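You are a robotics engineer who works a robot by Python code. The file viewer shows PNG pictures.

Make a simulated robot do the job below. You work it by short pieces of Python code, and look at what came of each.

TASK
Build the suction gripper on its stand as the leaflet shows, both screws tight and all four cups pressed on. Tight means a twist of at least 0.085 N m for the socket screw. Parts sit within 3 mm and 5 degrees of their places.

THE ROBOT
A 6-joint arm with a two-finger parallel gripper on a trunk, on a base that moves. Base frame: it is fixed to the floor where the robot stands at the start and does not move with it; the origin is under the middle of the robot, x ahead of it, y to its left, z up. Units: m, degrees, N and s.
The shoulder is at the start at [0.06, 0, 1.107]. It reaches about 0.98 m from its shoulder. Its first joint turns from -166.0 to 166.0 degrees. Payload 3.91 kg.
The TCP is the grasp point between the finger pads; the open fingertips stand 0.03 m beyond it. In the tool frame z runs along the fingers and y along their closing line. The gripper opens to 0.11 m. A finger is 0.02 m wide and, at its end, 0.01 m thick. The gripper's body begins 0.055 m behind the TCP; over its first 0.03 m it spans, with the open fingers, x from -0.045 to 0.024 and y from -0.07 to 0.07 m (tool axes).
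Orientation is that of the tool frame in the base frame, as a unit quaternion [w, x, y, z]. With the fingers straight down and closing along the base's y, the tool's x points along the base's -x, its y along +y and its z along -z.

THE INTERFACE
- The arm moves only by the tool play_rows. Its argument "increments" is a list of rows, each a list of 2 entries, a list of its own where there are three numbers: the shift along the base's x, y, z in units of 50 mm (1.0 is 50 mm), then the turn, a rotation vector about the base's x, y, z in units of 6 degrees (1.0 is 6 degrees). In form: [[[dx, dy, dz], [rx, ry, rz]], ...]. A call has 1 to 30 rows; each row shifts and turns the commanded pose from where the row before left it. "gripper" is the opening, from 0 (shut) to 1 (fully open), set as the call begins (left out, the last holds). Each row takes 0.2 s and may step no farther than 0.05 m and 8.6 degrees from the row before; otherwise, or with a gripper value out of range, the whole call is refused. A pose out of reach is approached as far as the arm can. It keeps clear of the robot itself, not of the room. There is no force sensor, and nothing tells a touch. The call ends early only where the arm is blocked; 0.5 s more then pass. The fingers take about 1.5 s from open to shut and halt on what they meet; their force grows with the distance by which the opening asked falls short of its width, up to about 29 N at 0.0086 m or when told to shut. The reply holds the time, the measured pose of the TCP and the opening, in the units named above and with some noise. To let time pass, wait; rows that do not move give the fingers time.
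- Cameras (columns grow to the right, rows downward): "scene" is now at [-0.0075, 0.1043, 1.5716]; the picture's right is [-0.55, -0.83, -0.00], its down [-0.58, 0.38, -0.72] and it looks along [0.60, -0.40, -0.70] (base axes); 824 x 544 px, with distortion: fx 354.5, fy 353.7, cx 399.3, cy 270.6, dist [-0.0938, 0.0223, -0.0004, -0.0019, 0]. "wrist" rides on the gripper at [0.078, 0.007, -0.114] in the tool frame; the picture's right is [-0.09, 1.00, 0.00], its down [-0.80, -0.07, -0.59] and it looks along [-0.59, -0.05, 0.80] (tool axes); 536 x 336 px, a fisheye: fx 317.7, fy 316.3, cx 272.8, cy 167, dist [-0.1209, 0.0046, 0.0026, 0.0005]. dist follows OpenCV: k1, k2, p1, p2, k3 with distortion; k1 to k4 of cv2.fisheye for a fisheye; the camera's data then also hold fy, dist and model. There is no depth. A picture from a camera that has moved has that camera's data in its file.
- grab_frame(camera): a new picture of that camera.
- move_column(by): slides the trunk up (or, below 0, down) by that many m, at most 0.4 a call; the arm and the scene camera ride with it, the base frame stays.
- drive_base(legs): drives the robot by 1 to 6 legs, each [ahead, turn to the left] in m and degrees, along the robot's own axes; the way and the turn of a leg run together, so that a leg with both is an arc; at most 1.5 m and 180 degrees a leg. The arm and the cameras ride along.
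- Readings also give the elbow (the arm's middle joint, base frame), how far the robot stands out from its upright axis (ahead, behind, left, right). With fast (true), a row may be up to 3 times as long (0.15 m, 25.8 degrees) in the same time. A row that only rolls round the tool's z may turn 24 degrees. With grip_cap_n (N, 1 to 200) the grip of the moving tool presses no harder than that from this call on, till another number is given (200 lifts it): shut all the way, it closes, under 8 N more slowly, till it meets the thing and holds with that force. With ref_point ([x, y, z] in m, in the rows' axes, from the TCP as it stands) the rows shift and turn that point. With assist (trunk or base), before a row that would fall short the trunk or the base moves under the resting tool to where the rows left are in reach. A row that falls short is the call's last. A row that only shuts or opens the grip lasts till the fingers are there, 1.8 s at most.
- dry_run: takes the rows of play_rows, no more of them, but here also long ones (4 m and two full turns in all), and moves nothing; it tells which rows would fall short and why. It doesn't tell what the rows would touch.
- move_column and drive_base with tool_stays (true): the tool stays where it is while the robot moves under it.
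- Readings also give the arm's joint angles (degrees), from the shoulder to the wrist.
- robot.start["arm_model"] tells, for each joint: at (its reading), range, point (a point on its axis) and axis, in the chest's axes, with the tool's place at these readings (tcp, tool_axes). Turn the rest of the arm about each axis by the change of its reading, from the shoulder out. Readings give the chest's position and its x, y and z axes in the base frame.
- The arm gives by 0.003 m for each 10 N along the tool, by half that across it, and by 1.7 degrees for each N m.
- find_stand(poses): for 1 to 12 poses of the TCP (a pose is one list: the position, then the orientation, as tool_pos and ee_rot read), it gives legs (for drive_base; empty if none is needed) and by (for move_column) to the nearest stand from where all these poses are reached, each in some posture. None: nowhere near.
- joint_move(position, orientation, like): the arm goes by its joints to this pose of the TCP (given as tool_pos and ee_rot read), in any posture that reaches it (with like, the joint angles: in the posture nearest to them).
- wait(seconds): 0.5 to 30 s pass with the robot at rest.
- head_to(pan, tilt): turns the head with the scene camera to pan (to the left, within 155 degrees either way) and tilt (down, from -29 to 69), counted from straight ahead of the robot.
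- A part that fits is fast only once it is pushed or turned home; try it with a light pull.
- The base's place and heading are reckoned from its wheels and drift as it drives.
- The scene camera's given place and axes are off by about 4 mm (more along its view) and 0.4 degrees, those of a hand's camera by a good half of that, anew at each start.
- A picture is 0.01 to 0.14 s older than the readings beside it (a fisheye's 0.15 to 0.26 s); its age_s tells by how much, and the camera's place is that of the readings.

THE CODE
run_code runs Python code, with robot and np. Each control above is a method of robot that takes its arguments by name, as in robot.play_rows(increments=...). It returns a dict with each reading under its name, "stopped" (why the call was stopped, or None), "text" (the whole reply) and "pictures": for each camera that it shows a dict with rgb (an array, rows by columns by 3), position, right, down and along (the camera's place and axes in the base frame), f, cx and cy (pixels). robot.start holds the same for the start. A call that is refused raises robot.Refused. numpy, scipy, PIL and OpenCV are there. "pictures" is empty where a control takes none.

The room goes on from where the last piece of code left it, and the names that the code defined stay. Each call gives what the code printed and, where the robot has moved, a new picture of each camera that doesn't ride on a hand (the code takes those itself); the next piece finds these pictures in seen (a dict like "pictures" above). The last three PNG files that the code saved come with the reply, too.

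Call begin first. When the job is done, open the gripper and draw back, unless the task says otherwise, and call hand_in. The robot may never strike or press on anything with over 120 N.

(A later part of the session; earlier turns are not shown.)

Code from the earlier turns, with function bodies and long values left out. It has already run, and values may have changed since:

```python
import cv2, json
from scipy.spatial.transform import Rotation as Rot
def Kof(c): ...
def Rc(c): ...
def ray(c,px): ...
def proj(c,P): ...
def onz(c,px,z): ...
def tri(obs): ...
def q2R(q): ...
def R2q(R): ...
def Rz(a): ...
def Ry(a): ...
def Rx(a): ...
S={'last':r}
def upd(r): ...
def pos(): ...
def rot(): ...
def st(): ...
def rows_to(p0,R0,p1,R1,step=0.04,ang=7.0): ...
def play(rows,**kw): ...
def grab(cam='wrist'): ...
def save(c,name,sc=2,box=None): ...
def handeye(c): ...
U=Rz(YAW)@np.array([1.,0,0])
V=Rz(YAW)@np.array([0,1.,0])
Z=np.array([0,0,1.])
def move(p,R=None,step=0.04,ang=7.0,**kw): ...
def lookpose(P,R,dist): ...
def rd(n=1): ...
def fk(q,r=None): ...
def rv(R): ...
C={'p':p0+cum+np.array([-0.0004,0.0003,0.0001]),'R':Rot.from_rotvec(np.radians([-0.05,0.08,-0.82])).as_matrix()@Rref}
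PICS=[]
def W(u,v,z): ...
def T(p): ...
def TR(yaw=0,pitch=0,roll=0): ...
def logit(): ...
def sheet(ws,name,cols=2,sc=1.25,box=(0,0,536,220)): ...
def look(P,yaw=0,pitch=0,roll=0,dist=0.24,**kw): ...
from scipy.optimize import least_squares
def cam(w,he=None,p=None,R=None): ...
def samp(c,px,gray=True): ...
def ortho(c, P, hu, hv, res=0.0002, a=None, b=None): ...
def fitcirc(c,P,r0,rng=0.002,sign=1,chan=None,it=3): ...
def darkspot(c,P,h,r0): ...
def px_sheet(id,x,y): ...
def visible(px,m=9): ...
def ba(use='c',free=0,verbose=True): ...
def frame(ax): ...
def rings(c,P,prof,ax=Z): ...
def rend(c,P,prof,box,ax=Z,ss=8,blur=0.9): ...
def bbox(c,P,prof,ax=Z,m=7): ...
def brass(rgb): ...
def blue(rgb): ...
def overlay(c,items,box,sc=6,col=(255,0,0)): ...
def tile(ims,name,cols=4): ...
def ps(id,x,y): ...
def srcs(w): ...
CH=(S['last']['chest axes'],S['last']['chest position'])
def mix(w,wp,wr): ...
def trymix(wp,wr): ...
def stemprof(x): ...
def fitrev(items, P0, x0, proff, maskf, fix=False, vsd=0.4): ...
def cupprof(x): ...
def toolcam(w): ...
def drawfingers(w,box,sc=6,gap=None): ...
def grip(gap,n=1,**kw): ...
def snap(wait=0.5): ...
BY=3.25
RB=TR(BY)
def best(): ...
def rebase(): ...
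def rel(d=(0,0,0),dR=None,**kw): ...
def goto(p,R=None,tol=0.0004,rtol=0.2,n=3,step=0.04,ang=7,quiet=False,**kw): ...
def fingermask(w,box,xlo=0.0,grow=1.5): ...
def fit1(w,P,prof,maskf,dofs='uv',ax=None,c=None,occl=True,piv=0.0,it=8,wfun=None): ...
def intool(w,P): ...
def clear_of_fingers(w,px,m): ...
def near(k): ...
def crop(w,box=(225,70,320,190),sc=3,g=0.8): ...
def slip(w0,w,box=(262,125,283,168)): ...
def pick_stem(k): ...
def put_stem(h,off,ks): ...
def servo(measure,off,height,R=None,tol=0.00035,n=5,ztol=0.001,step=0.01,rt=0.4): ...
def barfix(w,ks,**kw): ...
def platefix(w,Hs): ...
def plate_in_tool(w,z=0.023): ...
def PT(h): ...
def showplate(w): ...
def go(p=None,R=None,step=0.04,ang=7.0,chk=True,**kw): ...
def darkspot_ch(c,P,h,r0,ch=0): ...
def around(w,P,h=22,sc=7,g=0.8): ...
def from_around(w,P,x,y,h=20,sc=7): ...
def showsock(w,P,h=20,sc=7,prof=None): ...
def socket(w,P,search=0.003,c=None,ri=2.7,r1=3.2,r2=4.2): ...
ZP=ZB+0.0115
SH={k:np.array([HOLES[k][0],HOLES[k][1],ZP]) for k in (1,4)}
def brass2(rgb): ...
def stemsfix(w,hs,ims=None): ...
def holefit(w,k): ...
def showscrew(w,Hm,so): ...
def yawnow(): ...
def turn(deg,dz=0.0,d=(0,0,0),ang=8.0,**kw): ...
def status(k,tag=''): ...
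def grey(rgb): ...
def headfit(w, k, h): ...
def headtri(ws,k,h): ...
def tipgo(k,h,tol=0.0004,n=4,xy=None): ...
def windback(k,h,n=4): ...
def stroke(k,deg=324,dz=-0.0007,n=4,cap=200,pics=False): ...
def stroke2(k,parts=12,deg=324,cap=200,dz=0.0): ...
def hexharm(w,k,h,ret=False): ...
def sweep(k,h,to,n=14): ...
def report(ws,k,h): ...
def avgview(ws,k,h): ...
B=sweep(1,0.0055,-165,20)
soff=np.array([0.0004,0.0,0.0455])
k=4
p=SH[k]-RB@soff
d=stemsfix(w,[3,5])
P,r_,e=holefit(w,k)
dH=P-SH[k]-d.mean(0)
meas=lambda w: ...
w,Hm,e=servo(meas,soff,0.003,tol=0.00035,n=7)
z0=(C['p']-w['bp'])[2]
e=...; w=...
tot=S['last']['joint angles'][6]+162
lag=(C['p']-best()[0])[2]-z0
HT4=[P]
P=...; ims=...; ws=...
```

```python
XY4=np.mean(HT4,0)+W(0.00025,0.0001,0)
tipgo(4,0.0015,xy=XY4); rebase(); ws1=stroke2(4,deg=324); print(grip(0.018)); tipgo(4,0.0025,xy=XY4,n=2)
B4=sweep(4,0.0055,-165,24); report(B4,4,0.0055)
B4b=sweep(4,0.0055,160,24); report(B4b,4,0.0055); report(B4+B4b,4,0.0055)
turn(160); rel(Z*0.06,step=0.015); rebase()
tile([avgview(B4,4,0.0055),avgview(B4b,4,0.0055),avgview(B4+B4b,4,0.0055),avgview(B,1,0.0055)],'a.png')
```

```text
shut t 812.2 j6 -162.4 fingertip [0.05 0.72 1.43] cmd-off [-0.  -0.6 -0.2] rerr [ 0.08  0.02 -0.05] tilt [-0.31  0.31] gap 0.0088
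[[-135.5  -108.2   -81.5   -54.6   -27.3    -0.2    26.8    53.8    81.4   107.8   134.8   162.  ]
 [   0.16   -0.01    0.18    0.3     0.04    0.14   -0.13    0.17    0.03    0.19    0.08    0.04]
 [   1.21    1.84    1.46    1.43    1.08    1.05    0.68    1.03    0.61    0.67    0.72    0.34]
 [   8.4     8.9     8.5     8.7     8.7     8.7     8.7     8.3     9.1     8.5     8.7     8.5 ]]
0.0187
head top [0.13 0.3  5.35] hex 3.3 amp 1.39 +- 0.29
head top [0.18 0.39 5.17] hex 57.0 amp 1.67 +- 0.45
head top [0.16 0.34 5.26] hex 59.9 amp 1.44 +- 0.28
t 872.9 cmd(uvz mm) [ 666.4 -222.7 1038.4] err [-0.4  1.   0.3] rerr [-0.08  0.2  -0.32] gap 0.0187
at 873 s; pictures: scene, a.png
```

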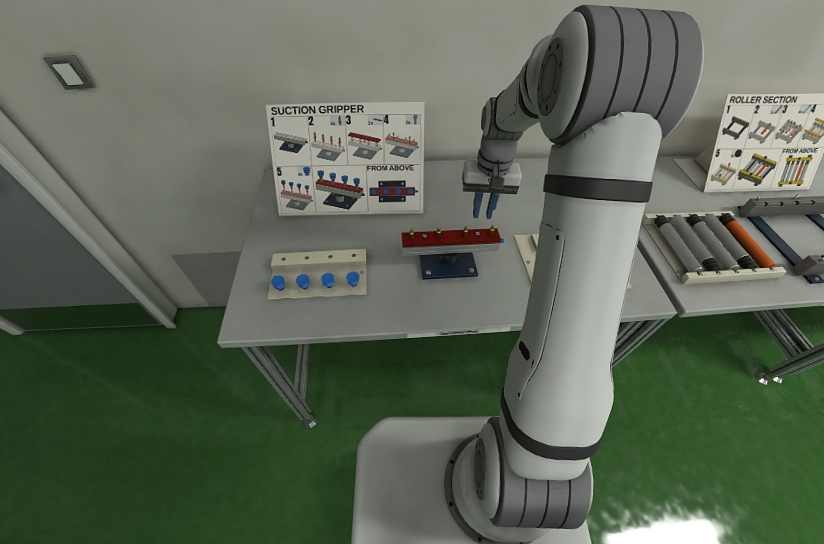

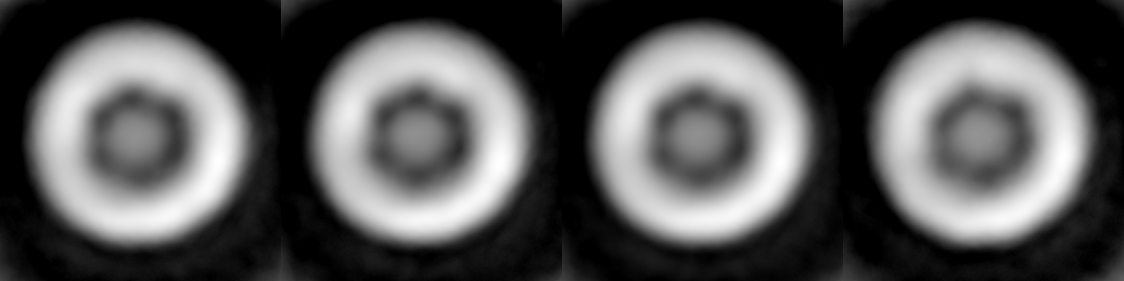

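```python
goto([*best()[0][:2],1.05],RB,n=1,tol=0.005,quiet=True); grip(0.11)
k1,e=tri([(cam(PICS[i]),ps(i,x,y)) for i,x,y in [(24,212,132),(25,880,122),(26,402,379),(27,1018,399)]]); print('long tip',T(k1)*1000,e)
k2,e=tri([(cam(PICS[i]),ps(i,x,y)) for i,x,y in [(24,117,197),(26,258,428),(28,189,586),(30,105,866)]]); print('short tip',T(k2)*1000,e)
KM=W(0.605,-0.545,0.868)
go(W(0.60,-0.50,1.05),RB); KW=[]
for P,yaw,pitch,roll,dist in [(KM,BY,0,0,0.19),(KM,BY,22,0,0.195),(KM,BY,-35,0,0.20),(KM,BY-90,0,0,0.20),(KM,BY-90,0,30,0.20),(KM,BY+90,0,0,0.20),(KM,BY+90,0,-30,0.20)]:
    R=TR(yaw,pitch,roll); p=lookpose(P,R,dist); tz=min((p+R@[x,y,0.03])[2] for x in(-0.01,0.01) for y in(-0.065,0.065)); print('tip z',tz); assert tz>0.882
    if abs(yaw-BY-90)<1 and roll==0: go(W(0.60,-0.52,0.98),RB,quiet=True)
    KW.append(look(P,yaw,pitch,roll,dist,quiet=True))
go(W(0.60,-0.52,0.98),RB,quiet=True)
tile([crop(w,(165,10,375,190),3) for w in KW[:4]],'a.png',2); tile([crop(w,(165,10,375,190),3) for w in KW[4:]],'b.png',2)
```

```text
long tip [ 592.2869 -495.7463  865.3499] [array([-0.2,  0.3]), array([0.4, 0.4]), array([-0.2, -0.6]), array([-0. , -0.2])]
short tip [ 630.1673 -585.8648  865.2808] [array([1.5, 0.2]), array([ 0.8, -1. ]), array([0.4, 0.3]), array([-2.9,  0.4])]
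t 877.4 cmd(uvz mm) [ 600. -500. 1050.] err [ 0.8 -3.9 -0.3] rerr [ 0.54  0.22 -0.  ] gap 0.1094
tip z 0.8983371806283331
tip z 0.8949617072087441
tip z 0.8918463466596174
tip z 0.9075128217140348
tip z 0.8959778199327044
tip z 0.9075128217140348
tip z 0.8959778199327044
at 901 s; pictures: scene, a.png, b.png
```

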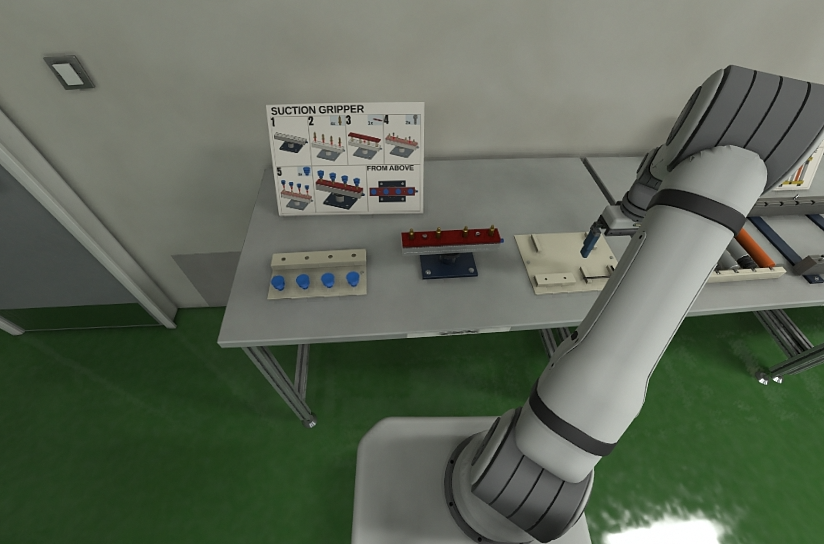

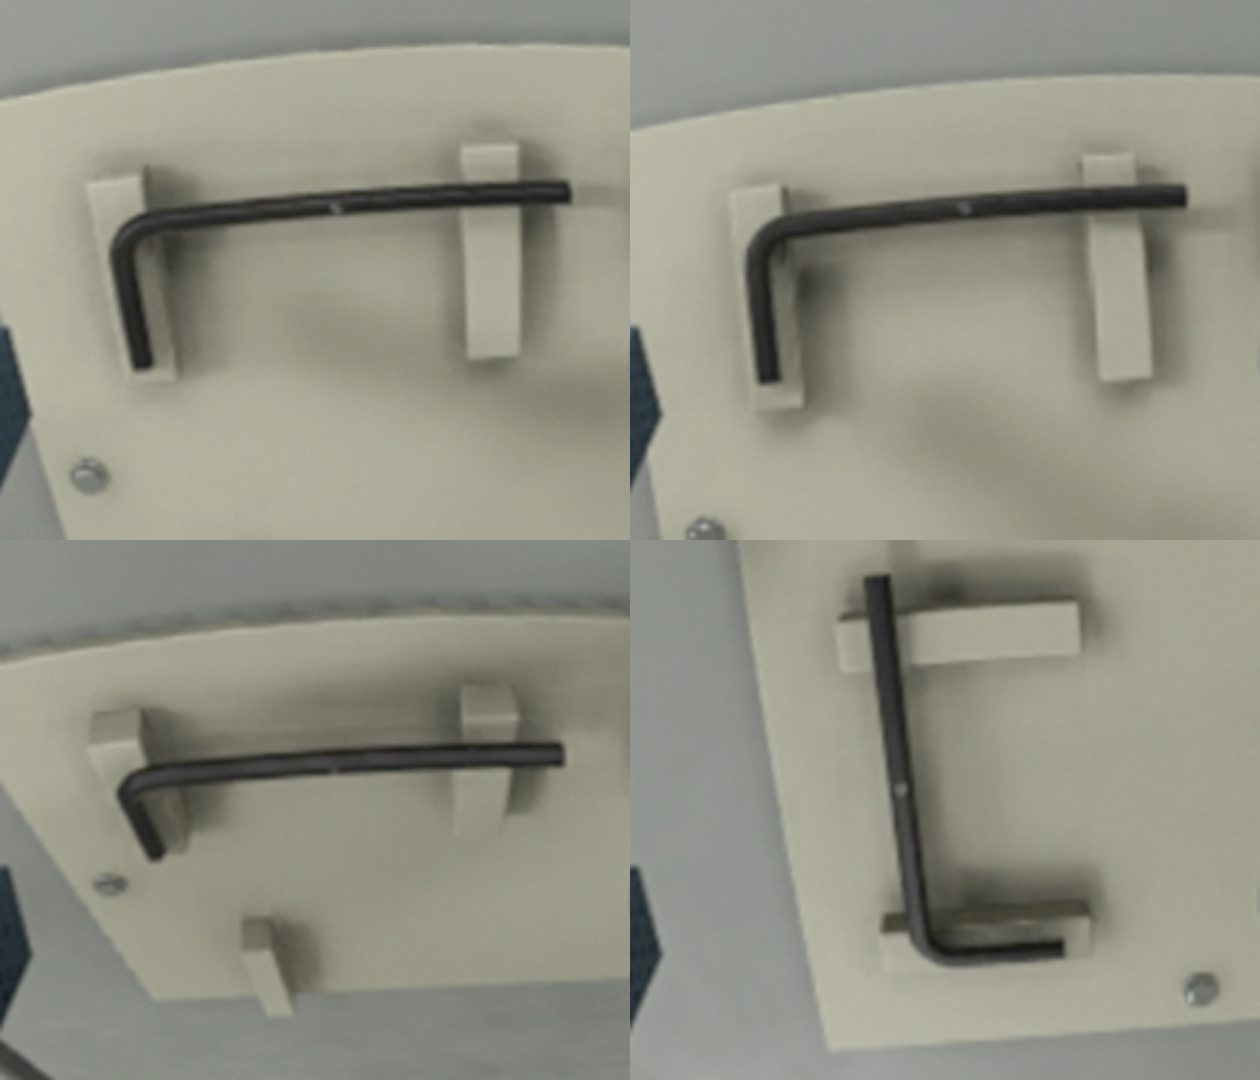

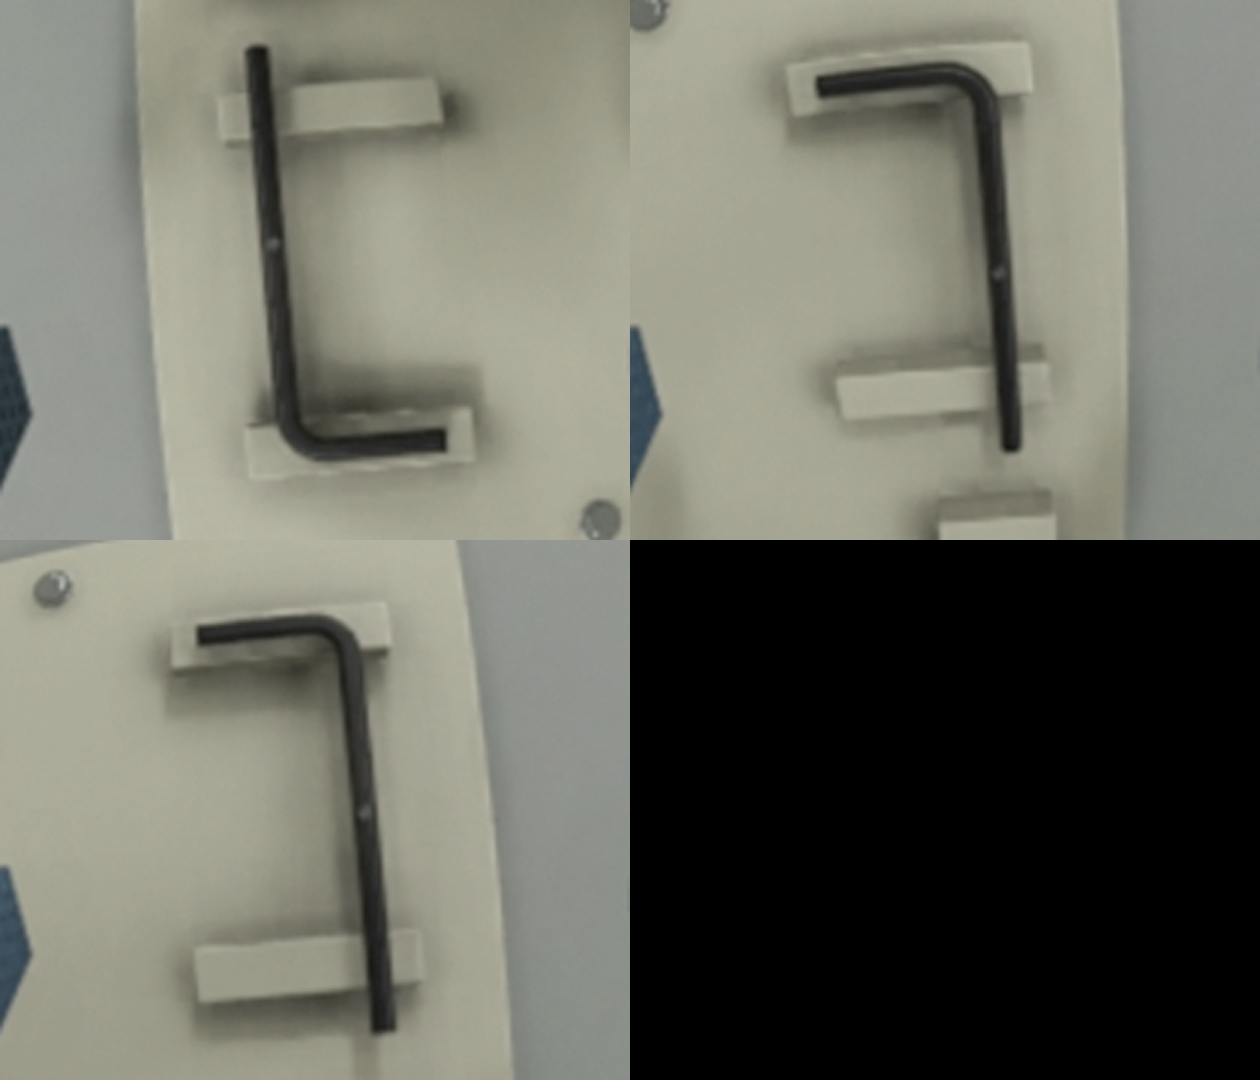

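```python
def keyrings(Kp,Kr,L1,L2,rb,af,ph=0.0):
    # Kr columns: a (corner->long tip), s (corner->short tip), n ; returns rings in 3D
    a,s,n=Kr.T; path=[(Kp+a*L1,s)]
    path+=[(Kp+a*(rb+(L1-rb)*f),s) for f in (0.66,0.33)]
    for t in np.linspace(0,np.pi/2,5):
        inw=s*np.cos(t)+a*np.sin(t); path.append((Kp+(a+s)*rb-inw*rb,inw))
    path.append((Kp+s*L2,a))
    an=np.radians(np.arange(6)*60+ph); R_=af/2/np.cos(np.pi/6)
    return np.array([p+R_*(np.cos(an)[:,None]*i+np.sin(an)[:,None]*n) for p,i in path])
def rendrings(c,G,box,ss=8,blur=0.9,raw=False):
    x0,y0,x1,y1=box; im=np.zeros(((y1-y0)*ss,(x1-x0)*ss),np.uint8)
    Rg=(proj(c,G.reshape(-1,3)).reshape(len(G),-1,2)-[x0,y0]+0.5)*ss-0.5
    for i in range(len(G)-1):
        cv2.fillConvexPoly(im,cv2.convexHull(np.round(np.vstack(Rg[i:i+2])*16).astype(np.int32)),255,cv2.LINE_8,4)
    if raw: return im
    m=cv2.resize(im.astype(np.float32)/255,(x1-x0,y1-y0),interpolation=cv2.INTER_AREA)
    return cv2.GaussianBlur(m,(0,0),blur)
def gbox(c,G,m=8):
    g=proj(c,G.reshape(-1,3)); return (max(0,int(g[:,0].min())-m),max(0,int(g[:,1].min())-m),min(536,int(g[:,0].max())+m),min(336,int(g[:,1].max())+m))
def keyover(c,G,box,sc=4,g=0.8):
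    im=crop(c,box,sc,g); m=rendrings(c,G,box,sc,raw=True); cs,_=cv2.findContours(m,cv2.RETR_EXTERNAL,cv2.CHAIN_APPROX_NONE); cv2.drawContours(im,cs,-1,(0,255,0),1); return im
def darkmask(rgb):
    g=rgb.astype(np.float32).mean(2); bg=cv2.GaussianBlur(cv2.morphologyEx(g,cv2.MORPH_CLOSE,np.ones((15,15))),(0,0),1.5)
    return np.clip((0.85*bg-g)/(0.85*bg-48),0,1)
def gn(f,x,h=0.15,it=8,clip=2.0):
    x=np.array(x,float)
    for k in range(it):
        r0=f(x); J=np.array([(f(x+e*h)-f(x-e*h))/(2*h) for e in np.eye(len(x))]).T
        dx=-np.linalg.solve(J.T@J+1e-3*np.eye(len(x)),J.T@r0); x+=np.clip(dx,-clip,clip)
        if np.abs(dx).max()<0.02: break
    return x
K0=W(0.5975,-0.586,0.8653)
def keyun(x):
    a=Rz(BY+x[3])@V; s=Rz(BY+x[3])@U
    return K0+W(*x[:3])/1000,np.array([a,s,np.cross(a,s)]).T,0.090+x[4]/1000,0.033+x[5]/1000,0.008+x[6]/1000,0.005+x[7]/2000
for ph in (0,30):
    boxes=[gbox(cam(w),keyrings(*keyun(np.zeros(8)))) for w in KW]; Ms=[darkmask(w['rgb'])[b[1]:b[3],b[0]:b[2]] for w,b in zip(KW,boxes)]
    def f(x):
        dv=x[8:].reshape(-1,3); G=keyrings(*keyun(x[:8]),ph)
        return np.concatenate([(rendrings(cam(w),G-d/1000,b)-M).ravel() for w,b,M,d in zip(KW,boxes,Ms,dv)]+[dv.ravel()*3])
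    x=gn(f,np.zeros(8+21),it=6); kp=keyun(x[:8]); print(ph,np.sum(f(x)**2),T(kp[0])*1000,x[3],np.array(kp[2:])*1000,np.round(x[8:],1))
    if ph==0: KX=x
kp=keyun(KX[:8]); G=keyrings(*kp)
tile([keyover(cam(w),G-d/1000,b,3) for w,b,d in zip(KW,boxes,KX[8:].reshape(-1,3))],'a.png',3)
# width of the long arm per view against view angle
for w in KW:
    c=cam(w); Pm=kp[0]+kp[1][:,0]*0.03; d=Pm-c['position']; a=kp[1][:,0]; d-=a*(d@a); d/=np.linalg.norm(d); b=np.cross(a,d)
    im=ortho(c,Pm,0.008,0.010,0.0001,a=b,b=a).astype(float).mean((1,2)); bg=np.linspace(im[:15].mean(),im[-15:].mean(),len(im)); lo=im.min(); mid=(bg+im[65:95].mean())/2
    print('view angle',round(np.degrees(np.arctan2(d@kp[1][:,1],-d[2]))),'width',(im<mid).sum()/10)
```

```text
0 2518.4089523071184 [ 597.5059 -587.1848  865.4371] -0.019291840541401394 [92.0626 32.9063  9.0187  4.7942] [ 0.1  0.1 -0.1  0.4 -0.3  0.1 -0.2 -0.5  0.  -0.3  0.6 -0.1 -0.2 -0.1  0.   0.4  0.4  0.1  0.  -0.1 -0. ]
30 2597.1319186467845 [ 597.4794 -587.1256  865.463 ] -0.014355776525668981 [91.9597 32.8009  9.0391  5.1439] [ 0.1  0.2  0.   0.3 -0.3  0.1 -0.3 -0.5  0.  -0.4  0.4 -0.1 -0.3 -0.  -0.   0.4  0.5  0.1 -0.  -0.1 -0.1]
view angle 20 width 5.3
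view angle -2 width 5.7
view angle 56 width 5.8
view angle -5 width 6.9
view angle -3 width 5.7
view angle -1 width 5.8
view angle -2 width 5.8
at 901 s; pictures: a.png
```

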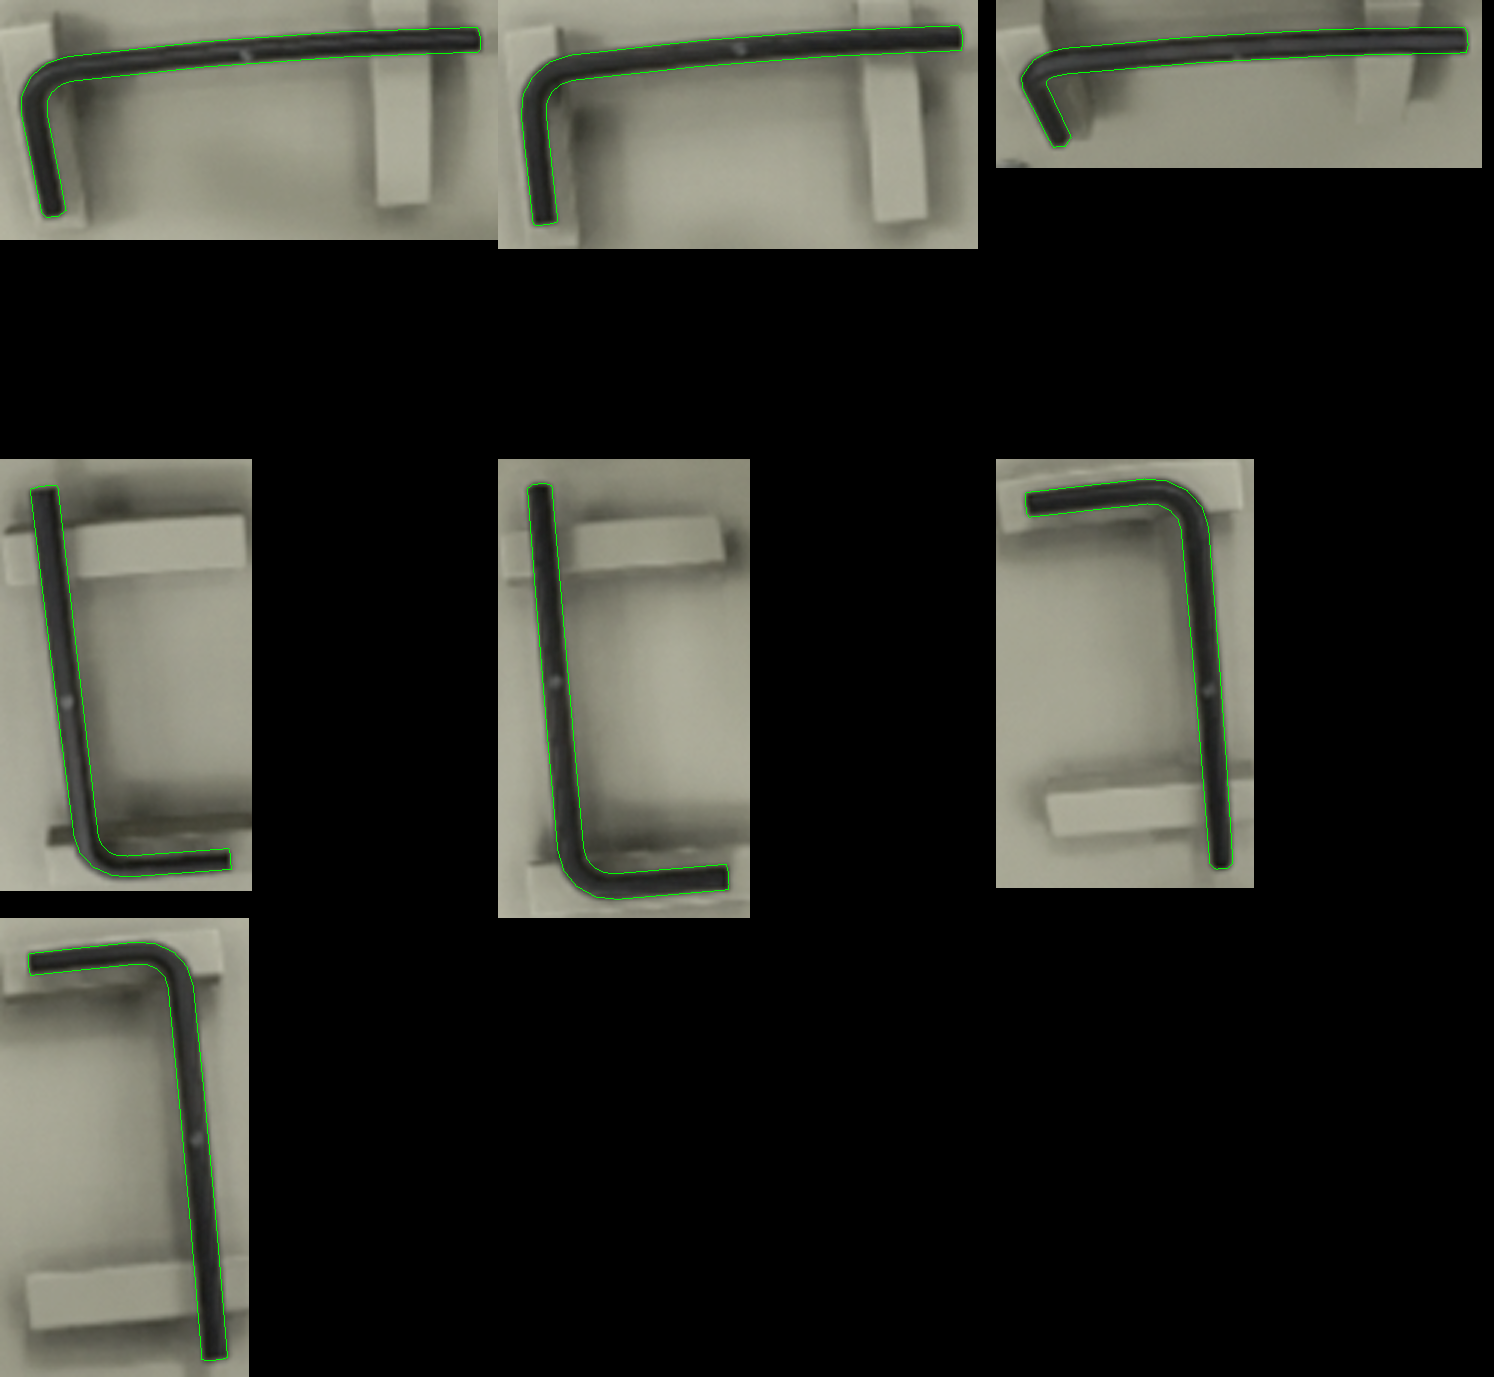

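```python
KP0,KR0,L1,L2,RBD,_=kp; AF=0.005
KP0=KP0.copy(); ka,ks=KR0[:,0],KR0[:,1]
def kframe(a,s): return np.array([a,s,np.cross(a,s)]).T
KR0=kframe(ka,ks)
th=np.radians(30); d_=-Z*np.cos(th)+ks*np.sin(th); x_=-ka; RK=np.array([x_,np.cross(d_,x_),d_]).T
LG=0.045; DEP=0.0045
GK=KP0+ka*LG-d_*(0.03-DEP)
KT={'p':RK.T@(KP0-GK),'R':RK.T@KR0}; print(KT)
def tip_in_tool(): return KT['p']+KT['R'][:,1]*L2
def usepose(P,psi):
    a=Rz(psi)@U; R=kframe(a,-Z)@KT['R'].T
    return P-R@tip_in_tool(),R
HD={1:SH[1]+W(-0.0002,-0.0001,0.0058),4:SH[4]+W(0.00015,0.00035,0.0058)}
def yawof(R): return np.degrees(np.arctan2(-(R[:,0]@V),-(R[:,0]@U)))
def path_rows(pts,p0=None,R0=None):
    p0=C['p'] if p0 is None else p0; R0=C['R'] if R0 is None else R0; rows=[]
    for p,R in pts:
        rows+=rows_to(p0,R0,p,R,0.2,30); p0,R0=p,R
    return rows
pu,Ru=usepose(HD[4]+Z*0.06,240); print(T(pu),yawof(Ru))
pts=[(GK+Z*0.08,TR(BY+90)),(GK-d_*0.04,RK),(GK,RK),(GK+Z*0.06,RK),(GK+Z*0.16,TR(BY+90)),(W(0.58,-0.35,1.08),TR(-10)),(W(0.60,-0.25,1.08),TR(-120)),(pu,Ru),usepose(HD[4],240),usepose(HD[4],200),usepose(HD[4]+Z*0.04,200),usepose(HD[1]+Z*0.04,248),usepose(HD[1],248),usepose(HD[1],205)]
for n in range(1,len(pts)+1):
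    rows=path_rows(pts[:n])
    try: print(n,len(rows),robot.dry_run(increments=rows)['text'])
    except robot.Refused as e: print(n,len(rows),'refused',e)
def ik(p,R,q0):
    idx=[0,1,3,4,5,6]
    def f(x):
        q=np.zeros(7); q[idx]=x; pf,Rf=fk(q,{'chest axes':CH[0],'chest position':CH[1]}); return np.r_[(pf-p)*1000,rv(Rf@R.T)*3]
    s=least_squares(f,np.array(q0)[idx]); q=np.zeros(7); q[idx]=s.x; return q
def trace(pts):
    q=np.array(S['last']['joint angles']); p0,R0=C['p'],C['R']
    for p,R in pts:
        r_=Rot.from_matrix(R@R0.T).as_rotvec(); m5=999
        for t in np.linspace(0,1,9)[1:]:
            q=ik(p0+(p-p0)*t,Rot.from_rotvec(r_*t).as_matrix()@R0,q); m5=min(m5,abs(q[5]))
        print(np.round(q),'min j5',round(m5)); p0,R0=p,R
trace(pts)
```

```text
{'p': array([ 0.045 , -0.    ,  0.0255]), 'R': array([[-1.   ,  0.   ,  0.   ],
       [-0.   , -0.866,  0.5  ],
       [-0.   ,  0.5  ,  0.866]])}
[ 0.6245 -0.2504  1.0566] -120.00000000000001
1 3 every row is in reach
2 5 would fall short: row 5 (row 5: joint 6 at its end (1 is at the shoulder); short by 0.014 m and 8.0 degrees; another posture of the arm reaches the last pose; with assist the robot looks for a place from which the rows are in reach)
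3 6 would fall short: row 5, 6 (row 5: joint 6 at its end (1 is at the shoulder); short by 0.014 m and 8.0 degrees; another posture of the arm reaches the last pose; with assist the robot looks for a place from which the rows are in reach)
4 7 would fall short: row 5, 6, 7 (row 5: joint 6 at its end (1 is at the shoulder); short by 0.014 m and 8.0 degrees; another posture of the arm reaches the last pose; with assist the robot looks for a place from which the rows are in reach)
5 9 would fall short: row 5, 6, 7 (row 5: joint 6 at its end (1 is at the shoulder); short by 0.014 m and 8.0 degrees; another posture of the arm reaches the last pose; with assist the robot looks for a place from which the rows are in reach)
6 13 would fall short: row 5, 6, 7 (row 5: joint 6 at its end (1 is at the shoulder); short by 0.014 m and 8.0 degrees; another posture of the arm reaches the last pose; with assist the robot looks for a place from which the rows are in reach)
7 17 would fall short: row 5, 6, 7 (row 5: joint 6 at its end (1 is at the shoulder); short by 0.014 m and 8.0 degrees; another posture of the arm reaches the last pose; with assist the robot looks for a place from which the rows are in reach)
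8 19 would fall short: row 5, 6, 7, 19 (row 5: joint 6 at its end (1 is at the shoulder); short by 0.014 m and 8.0 degrees; another posture of the arm reaches the last pose; with assist the robot looks for a place from which the rows are in reach)
9 20 would fall short: row 5, 6, 7, 19, 20 (row 5: joint 6 at its end (1 is at the shoulder); short by 0.014 m and 8.0 degrees; another posture of the arm reaches the last pose; with assist the robot looks for a place from which the rows are in reach)
10 22 would fall short: row 5, 6, 7, 19, 20, 21, 22 (row 5: joint 6 at its end (1 is at the shoulder); short by 0.014 m and 8.0 degrees; another posture of the arm reaches the last pose; with assist the robot looks for a place from which the rows are in reach)
11 23 would fall short: row 5, 6, 7, 19, 20, 21, 22, 23 (row 5: joint 6 at its end (1 is at the shoulder); short by 0.014 m and 8.0 degrees; another posture of the arm reaches the last pose; with assist the robot looks for a place from which the rows are in reach)
12 25 would fall short: row 5, 6, 7, 19, 20, 21, 22, 23, 24, 25 (row 5: joint 6 at its end (1 is at the shoulder); short by 0.014 m and 8.0 degrees; another posture of the arm reaches the last pose; with assist the robot looks for a place from which the rows are in reach)
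13 26 would fall short: row 5, 6, 7, 19, 20, 21, 22, 23, 24, 25, 26 (row 5: joint 6 at its end (1 is at the shoulder); short by 0.014 m and 8.0 degrees; another posture of the arm reaches the last pose; with assist the robot looks for a place from which the rows are in reach)
14 28 would fall short: row 5, 6, 7, 19, 20, 21, 22, 23, 24, 25, 26, 27, 28 (row 5: joint 6 at its end (1 is at the shoulder); short by 0.014 m and 8.0 degrees; another posture of the arm reaches the last pose; with assist the robot looks for a place from which the rows are in reach)
[  38.   38.    0.   95.    0.   47. -132.] min j5 47
[  48.   37.    0.  113.   67.   25. -203.] min j5 25
[  46.   42.    0.  110.   73.   24. -208.] min j5 24
[  46.   36.    0.  110.   60.   26. -193.] min j5 24
[  38.   32.    0.   91.    0.   57. -132.] min j5 27
[ 20.  17.   0. 109.   0.  53. -11.] min j5 53
[  8.  17.   0. 111.   0.  53. 112.] min j5 53
[  -4.   16.    0.  139. -133.   41.  250.] min j5 18
[  -4.   26.    0.  140. -141.   49.  260.] min j5 42
[-18.  33.   0. 122. -79.  62. 242.] min j5 49
[-18.  28.   0. 122. -76.  63. 236.] min j5 62
[ -21.   20.    0.  139. -125.   46.  250.] min j5 46
[ -21.   26.    0.  139. -130.   50.  257.] min j5 46
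[-33.  36.   0. 117. -69.  67. 240.] min j5 51
at 901 s; pictures: scene
```

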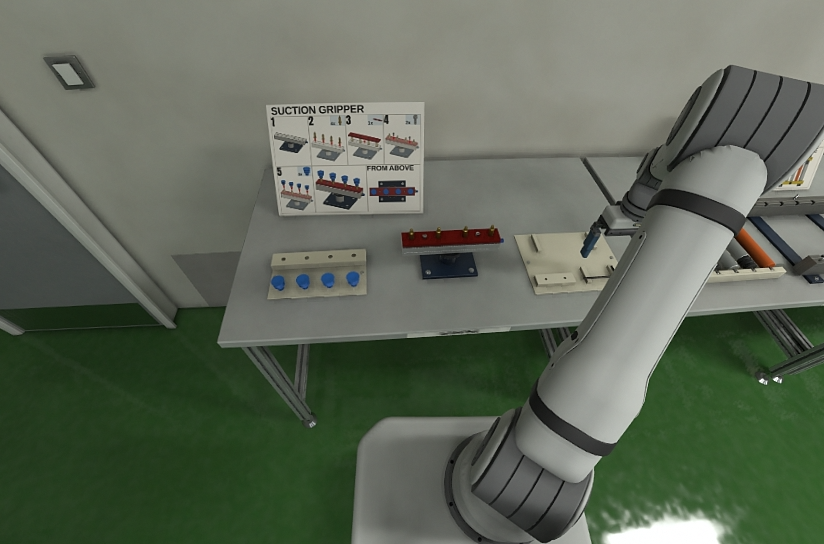

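```python
CHd={'chest axes':CH[0],'chest position':CH[1]}
def fkq(q):
    p,R=fk(q,CHd); return p,Rot.from_matrix(R).as_matrix()
def jpath(q0,q1,step=0.03,ang=6.5):
    q0=np.array(q0,float); q1=np.array(q1,float); ts=np.linspace(0,1,201); P=[fkq(q0+(q1-q0)*t) for t in ts]; out=[P[0]]
    for i in range(1,len(P)):
        nxt=P[min(i+1,len(P)-1)]
        if i==len(P)-1 or np.linalg.norm(nxt[0]-out[-1][0])>step or np.linalg.norm(rv(nxt[1]@out[-1][1].T))>ang: out.append(P[i])
    return out
def jrows(P): return [[list(map(float,(b[0]-a[0])/0.05)),list(map(float,rv(b[1]@a[1].T)/6))] for a,b in zip(P[:-1],P[1:])]
def jgo(q1,dry=False):
    P=jpath(S['last']['joint angles'],q1); rows=jrows(P)
    print('rows',len(rows),'lowest TCP',round(min(p[2] for p,R in P),3))
    for i in range(0,len(rows),30):
        t=robot.dry_run(increments=rows[i:i+30])['text']
        if 'every row is in reach' not in t: raise RuntimeError(t)
        if dry: return
        r=play(rows[i:i+30])
        if r.get('stopped'): raise RuntimeError(r['text'])
    rebase(); print('q',S['last']['joint angles'],'want',np.round(q1,1))
qpick=ik(GK,RK,[46,42,0,110,73,24,152]); qpre=ik(GK-d_*0.05,RK,qpick); print(qpick,qpre)
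qv=ik(W(0.58,-0.53,1.0),TR(-150),[38,32,0,91,0,57,112]); print(qv)
quse4=ik(*usepose(HD[4]+Z*0.06,240),[-4,16,0,139,-133,41,-110]); print(quse4)
qup=ik(GK+Z*0.035,RK,qpick); print(qup)
qm1=ik(W(0.57,-0.50,1.03),TR(-170),qv); qm2=ik(W(0.58,-0.30,1.10),TR(-120+360+60),[10,17,0,111,0,53,50]); print(qm1,qm2)
for a,b in [(S['last']['joint angles'],qv),(qv,qpre),(qup,qm1),(qm1,qm2),(qm2,quse4)]:
    P=jpath(a,b); print(len(P),[tuple(np.round(T(p),2)) for p,R in P[::max(1,len(P)//5)]].__repr__().replace('np.float64',''),'min tip z',round(min((p+R@[0,0,0.03])[2] for p,R in P),3))
```

```text
[ 46.2002  42.4927   0.     109.9122  73.0593  23.6721 152.3374] [ 48.4589  36.0472   0.     113.2585  65.6306  25.7975 158.3416]
[ 37.4401  34.3741   0.      95.8071   0.0162  49.8034 111.8226]
[  -4.0982   16.0365    0.      139.4261 -133.4026   40.9677 -110.3742]
[ 46.2008  38.37     0.     110.2337  65.203   25.0306 160.9572]
[ 35.5877  28.8903   0.     100.0229   0.0153  51.0709 133.6759] [ 14.2426  14.0118   0.     110.7616   0.0081  55.2065  45.0262]
26 [((0.6), (-0.52), (0.98)), ((0.6), (-0.52), (0.98)), ((0.59), (-0.52), (0.99)), ((0.59), (-0.53), (0.99)), ((0.58), (-0.53), (1.0)), ((0.58), (-0.53), (1.0))] min tip z 0.951
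21 [((0.58), (-0.53), (1.0)), ((0.58), (-0.52), (0.98)), ((0.58), (-0.51), (0.97)), ((0.58), (-0.52), (0.95)), ((0.57), (-0.53), (0.94)), ((0.56), (-0.54), (0.93))] min tip z 0.905
18 [((0.58), (-0.54), (0.92)), ((0.59), (-0.52), (0.94)), ((0.6), (-0.51), (0.96)), ((0.59), (-0.5), (0.98)), ((0.58), (-0.49), (1.0)), ((0.57), (-0.5), (1.02))] min tip z 0.897
20 [((0.57), (-0.5), (1.03)), ((0.58), (-0.45), (1.05)), ((0.59), (-0.41), (1.06)), ((0.59), (-0.37), (1.08)), ((0.58), (-0.32), (1.09))] min tip z 1.0
51 [((0.58), (-0.3), (1.1)), ((0.55), (-0.34), (1.08)), ((0.56), (-0.36), (1.08)), ((0.58), (-0.36), (1.08)), ((0.61), (-0.32), (1.08)), ((0.62), (-0.25), (1.06))] min tip z 1.042
at 901 s; pictures: none, as the robot has not moved
```

```python
print(grip(0.010)); jgo(qv); jgo(qpre)
goto(GK-d_*0.04,RK,n=2)
def keyfit(w,Kp,Kr,dofs,maskf=darkmask,prior=None,it=6,wfun=None):
    # dofs: list of ('t',vec) or ('r',axis,pivot)
    c=cam(w); b=gbox(c,keyrings(Kp,Kr,L1,L2,RBD,0.0048),9); M=maskf(w['rgb'])[b[1]:b[3],b[0]:b[2]]
    wt=fingermask(w,b,xlo=-0.01,grow=4).astype(np.float32); wt[max(0,190-b[1]):]=0
    if wfun: wt=wt*wfun(b)
    def un(x):
        p,R=Kp.copy(),Kr.copy()
        for d,v in zip(dofs,x):
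            if d[0]=='t': p=p+d[1]*v/1000
            else: Q=Rot.from_rotvec(d[1]*np.radians(v)).as_matrix(); p=d[2]+Q@(p-d[2]); R=Q@R
        return p,R
    def mk(bl):
        def f(x):
            r_=((rendrings(c,keyrings(*un(x),L1,L2,RBD,0.0048),b)-M)*wt).astype(np.float32)
            if bl: r_=cv2.GaussianBlur(r_,(0,0),bl)
            return np.r_[r_.ravel(),x*(0.05 if prior is None else np.array(prior))]
        return f
    x=gn(mk(3),np.zeros(len(dofs)),it=3); x=gn(mk(0),x,it=it); p,R=un(x)
    return p,R,x,keyover(c,keyrings(p,R,L1,L2,RBD,0.0048),b,4)
w=snap(); p_,R_,x,im=keyfit(w,KP0,KR0,[('t',ks),('t',ka)]); print(x); tile([im],'b.png'); save(w,'a.png',2)
```

```text
0.0103
rows 25 lowest TCP 0.981
q [37.4, 34.4, 0.0, 95.8, -0.1, 49.9, 112.0] want [ 37.4  34.4   0.   95.8   0.   49.8 111.8]
rows 20 lowest TCP 0.931
q [48.5, 35.9, 0.0, 113.2, 64.9, 25.7, 158.8] want [ 48.5  36.    0.  113.3  65.6  25.8 158.3]
t 913.4 at [ 561.7 -544.1  921.5] err [-0.6  0.  -0.7] [ 0.24 -0.35  0.15] tries 2 cmd-off [ 0.5 -0.4  0.9] gap 0.0103
[-0.072 -0.113]
at 914 s; pictures: scene, b.png, a.png
```

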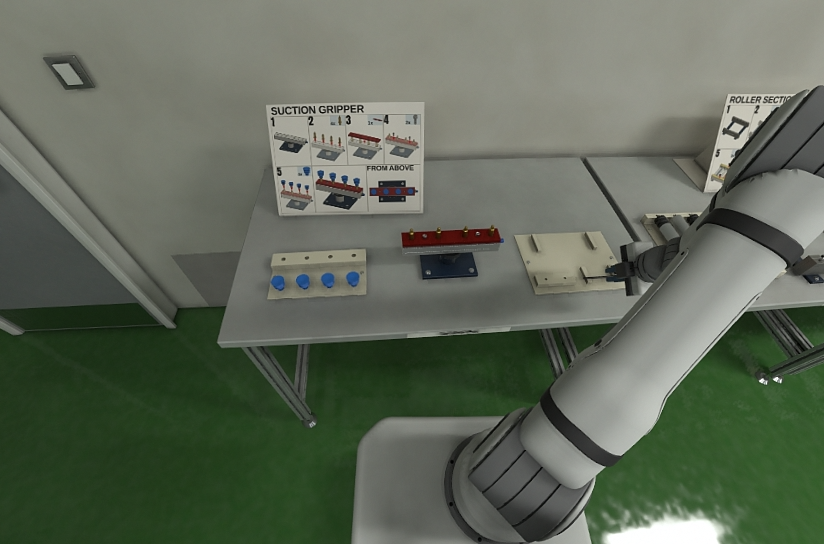

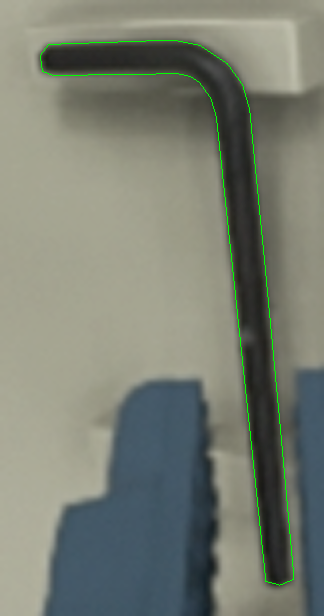

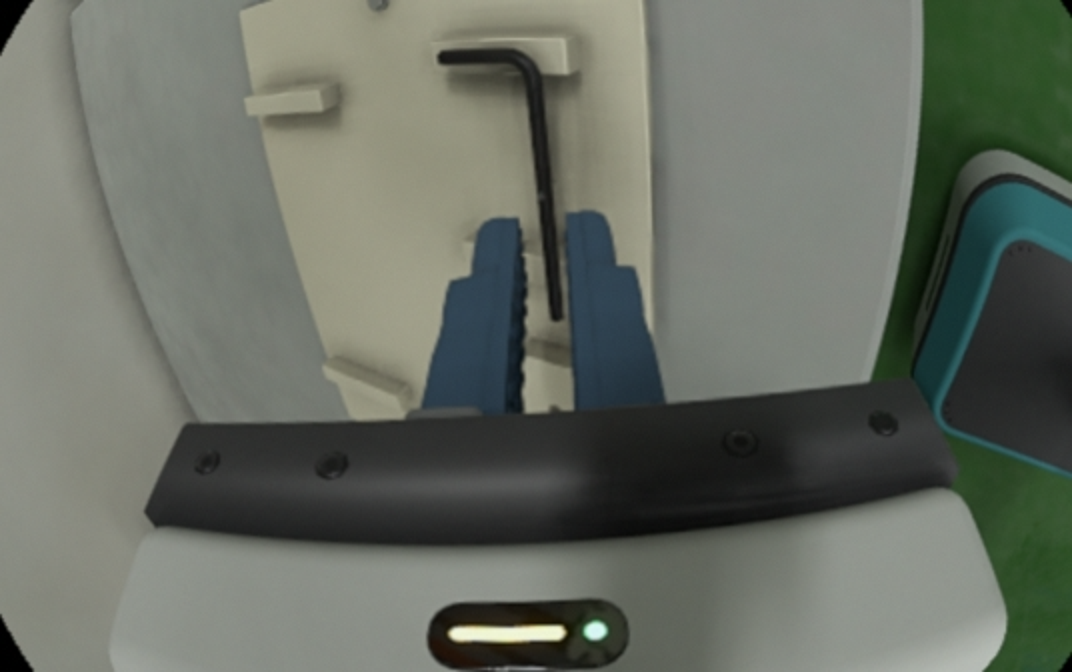

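```python
goto(GK-d_*0.012,RK,n=3,step=0.01,tol=0.0005)
w=snap(); p_,R_,x,im0=keyfit(w,KP0,KR0,[('t',ks),('t',ka)]); print(x,intool(w,p_))
goto(GK,RK,n=3,step=0.004,tol=0.0004)
w=snap(); p_,R_,x,im1=keyfit(w,KP0,KR0,[('t',ks),('t',ka)]); print(x,intool(w,p_),intool(w,p_+ka*LG))
tile([im0,im1],'a.png'); save(w,'b.png',4,(190,0,350,200))
```

```text
t 916.1 at [ 577.1 -544.5  898.5] err [ 0.9 -1.2  0.5] [-0.34  0.2   0.25] tries 3 cmd-off [-1.  -0.1 -0.2] gap 0.0103
[-0.7128  0.0158] [44.3203  1.2554 37.0966]
t 918.7 at [ 583.3 -542.9  888.4] err [1.1 0.  0.8] [-0.33 -0.29  0.19] tries 3 cmd-off [-0.8 -0.9 -0.1] gap 0.0103
[ 0.0592 -0.0066] [44.9873  1.8528 25.7182] [-0.0117  1.5974 25.5544]
at 919 s; pictures: scene, a.png, b.png
```

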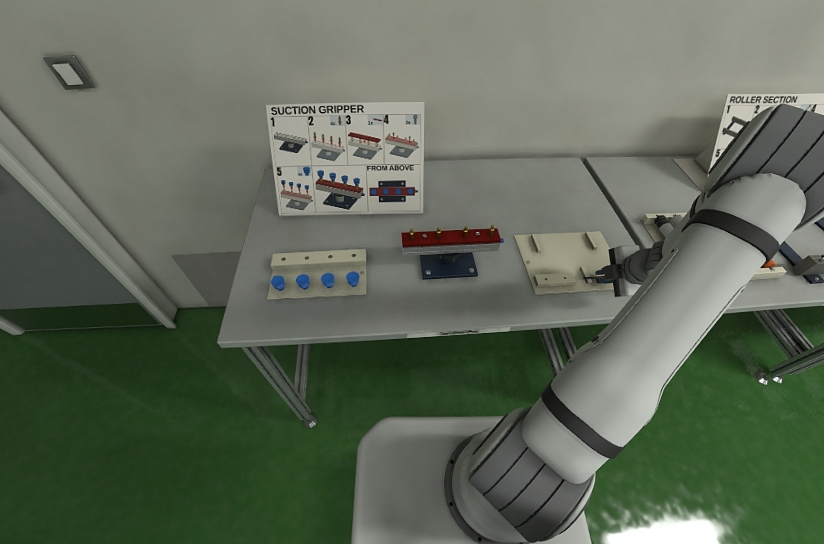

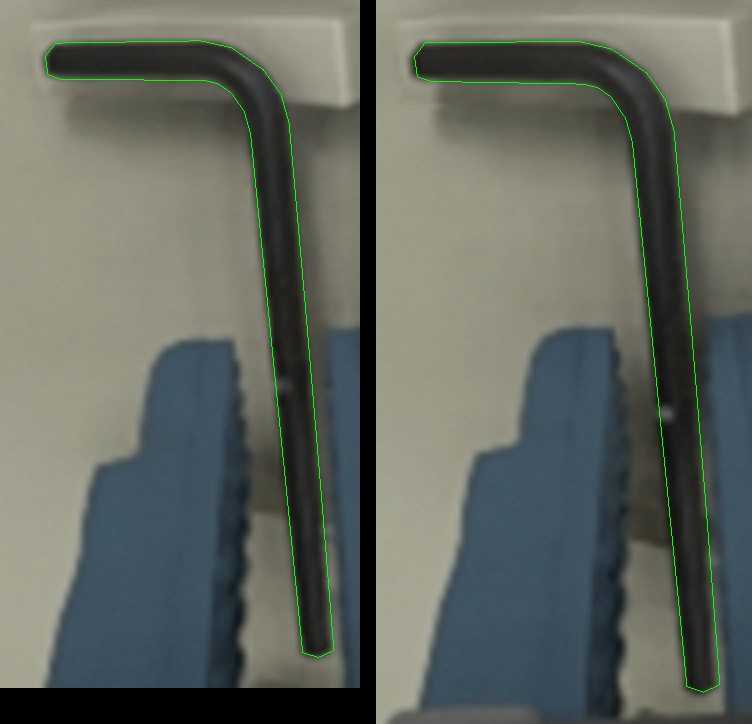

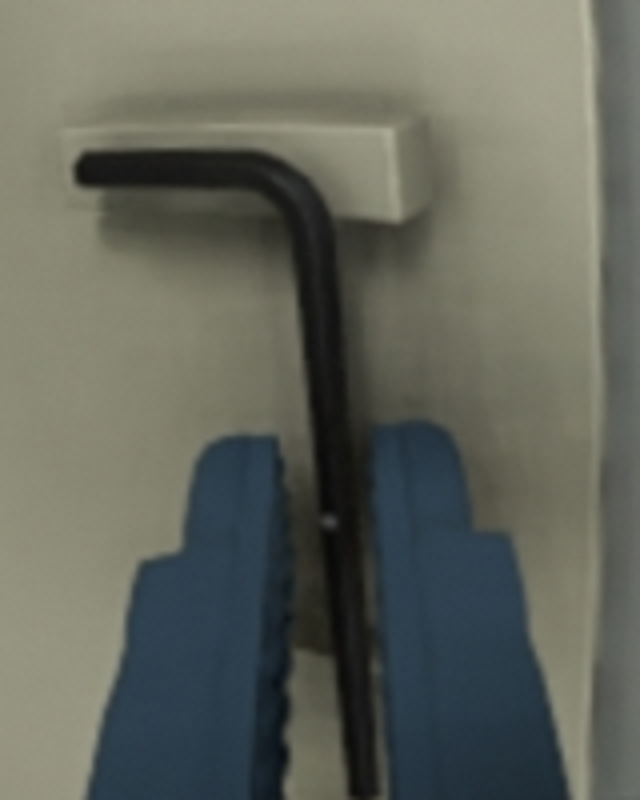

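```python
rel(RK@np.array([0,0.001,0.0006]),quiet=True)
w=snap(); p_,R_,x,im0=keyfit(w,KP0,KR0,[('t',ks),('t',ka)]); print(x,intool(w,p_),intool(w,p_+ka*LG),T(C['p']-w['bp'])*1000)
zg=intool(w,p_+ka*LG)[2]/1000; wK0=w
print('gap',grip(0.0,grip_cap_n=200)); wc=snap()
def key_in_hand(w,K=None,maskf=darkmask,full=False,wfun=None):
    K=K or KT; R=w['bR']; p=w['bp']+R@K['p']; Kr=R@K['R']; piv=p+Kr[:,0]*LG
    dofs=[('t',R[:,0]),('t',R[:,1]),('r',R[:,0],piv),('r',R[:,1],piv),('r',R[:,2],piv),('t',R[:,2])]
    p,Kr,x,im=keyfit(w,p,Kr,dofs,maskf,prior=[0.05,0.3,0.3,0.5,0.3,2.0],wfun=wfun)
    K2={'p':R.T@(p-w['bp']),'R':R.T@Kr}; print('in hand dx',np.round(x,2),'tip',np.round((K2['p']+K2['R'][:,1]*L2)*1000,2)); return K2,im
KT['p'][2]=zg
K2,im1=key_in_hand(wc)
rel(Z*0.004,quiet=True); rel(Z*0.012,step=0.004,quiet=True); w1=snap(); K3,im2=key_in_hand(w1)
rel(Z*0.018,step=0.006,quiet=True); w2=snap(); K4,im3=key_in_hand(w2); print(S['last']['finger_gap'],S['last']['joint angles'])
tile([im0,im1,im2,im3],'a.png')
```

```text
[ 0.2416 -0.3564] [44.987   0.7403 25.8356] [-0.012   0.4872 25.6663] [-0.7937 -0.6185 -0.6548]
gap 0.0043
in hand dx [ 0.06  0.53  0.06  0.3   0.34 -0.22] tip [ 45.31 -27.72  41.63]
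in hand dx [0.11 0.45 0.41 0.22 0.35 0.01] tip [ 45.34 -27.89  41.76]
in hand dx [ 0.26  0.41  0.79 -1.94  0.26 -0.05] tip [ 44.82 -28.11  43.2 ]
0.0043 [46.3, 38.5, 0.0, 110.4, 66.4, 24.8, 159.4]
at 925 s; pictures: scene, a.png
```

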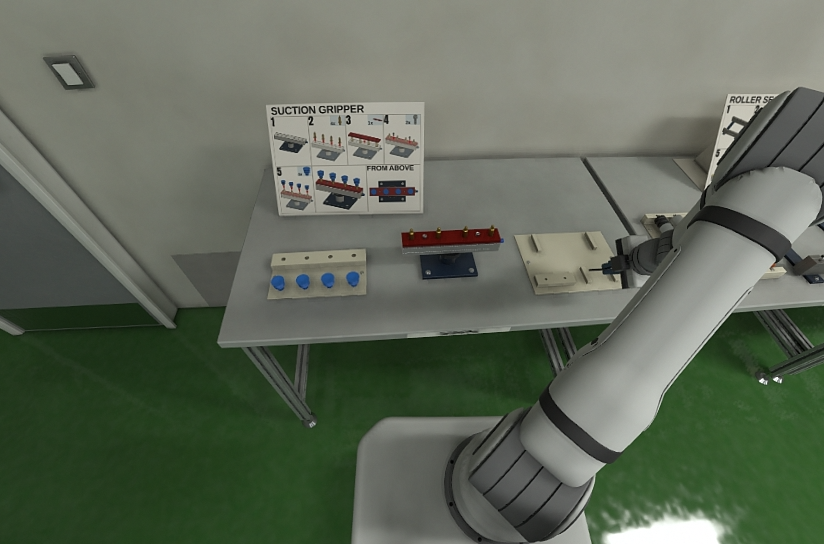

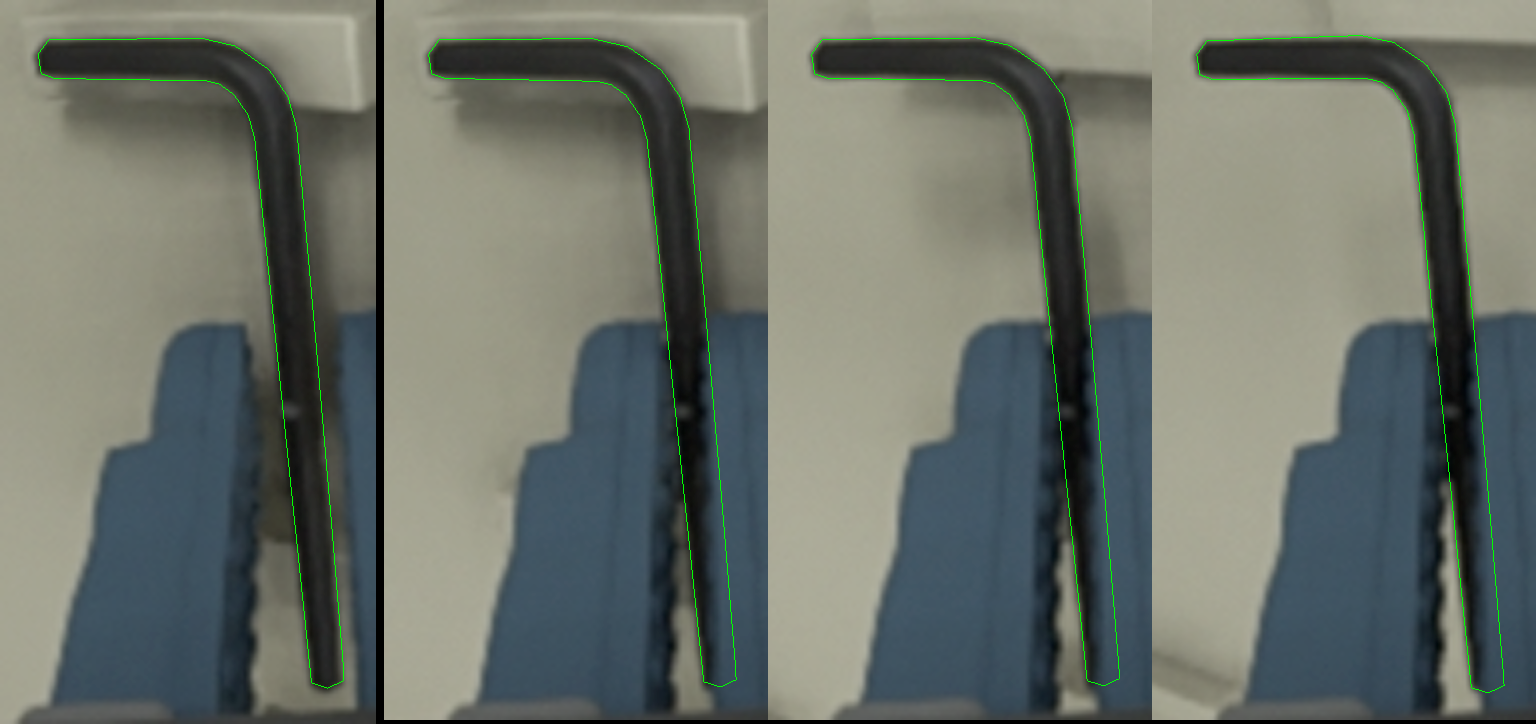

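```python
KT={'p':(K2['p']+K3['p'])/2,'R':Rot.from_matrix([K2['R'],K3['R']]).mean().as_matrix()}; KT0=dict(KT); wKref=w2
KHOME=(wc['bp'].copy(),wc['bR'].copy())
qlift=np.array(S['last']['joint angles'])
jgo(qm1); jgo(qm2)
quse4=ik(*usepose(HD[4]+Z*0.06,240),quse4); jgo(quse4)
w=snap(); print(w['gap'],slip(wKref,w,(205,28,275,60))); save(w,'a.png',2)
```

```text
rows 17 lowest TCP 0.921
q [35.5, 29.1, 0.0, 99.7, -0.1, 51.5, 134.0] want [ 35.6  28.9   0.  100.    0.   51.1 133.7]
rows 19 lowest TCP 1.03
q [14.5, 14.0, 0.0, 110.9, 0.6, 55.1, 44.5] want [ 14.2  14.    0.  110.8   0.   55.2  45. ]
rows 50 lowest TCP 1.056
q [-4.4, 16.1, 0.0, 139.2, -132.4, 41.0, -111.7] want [  -4.3   16.2    0.   139.5 -133.1   41.5 -110.7]
0.0043 (np.float64(-0.5), np.float64(0.25), 0.95)
at 944 s; pictures: scene, a.png
```

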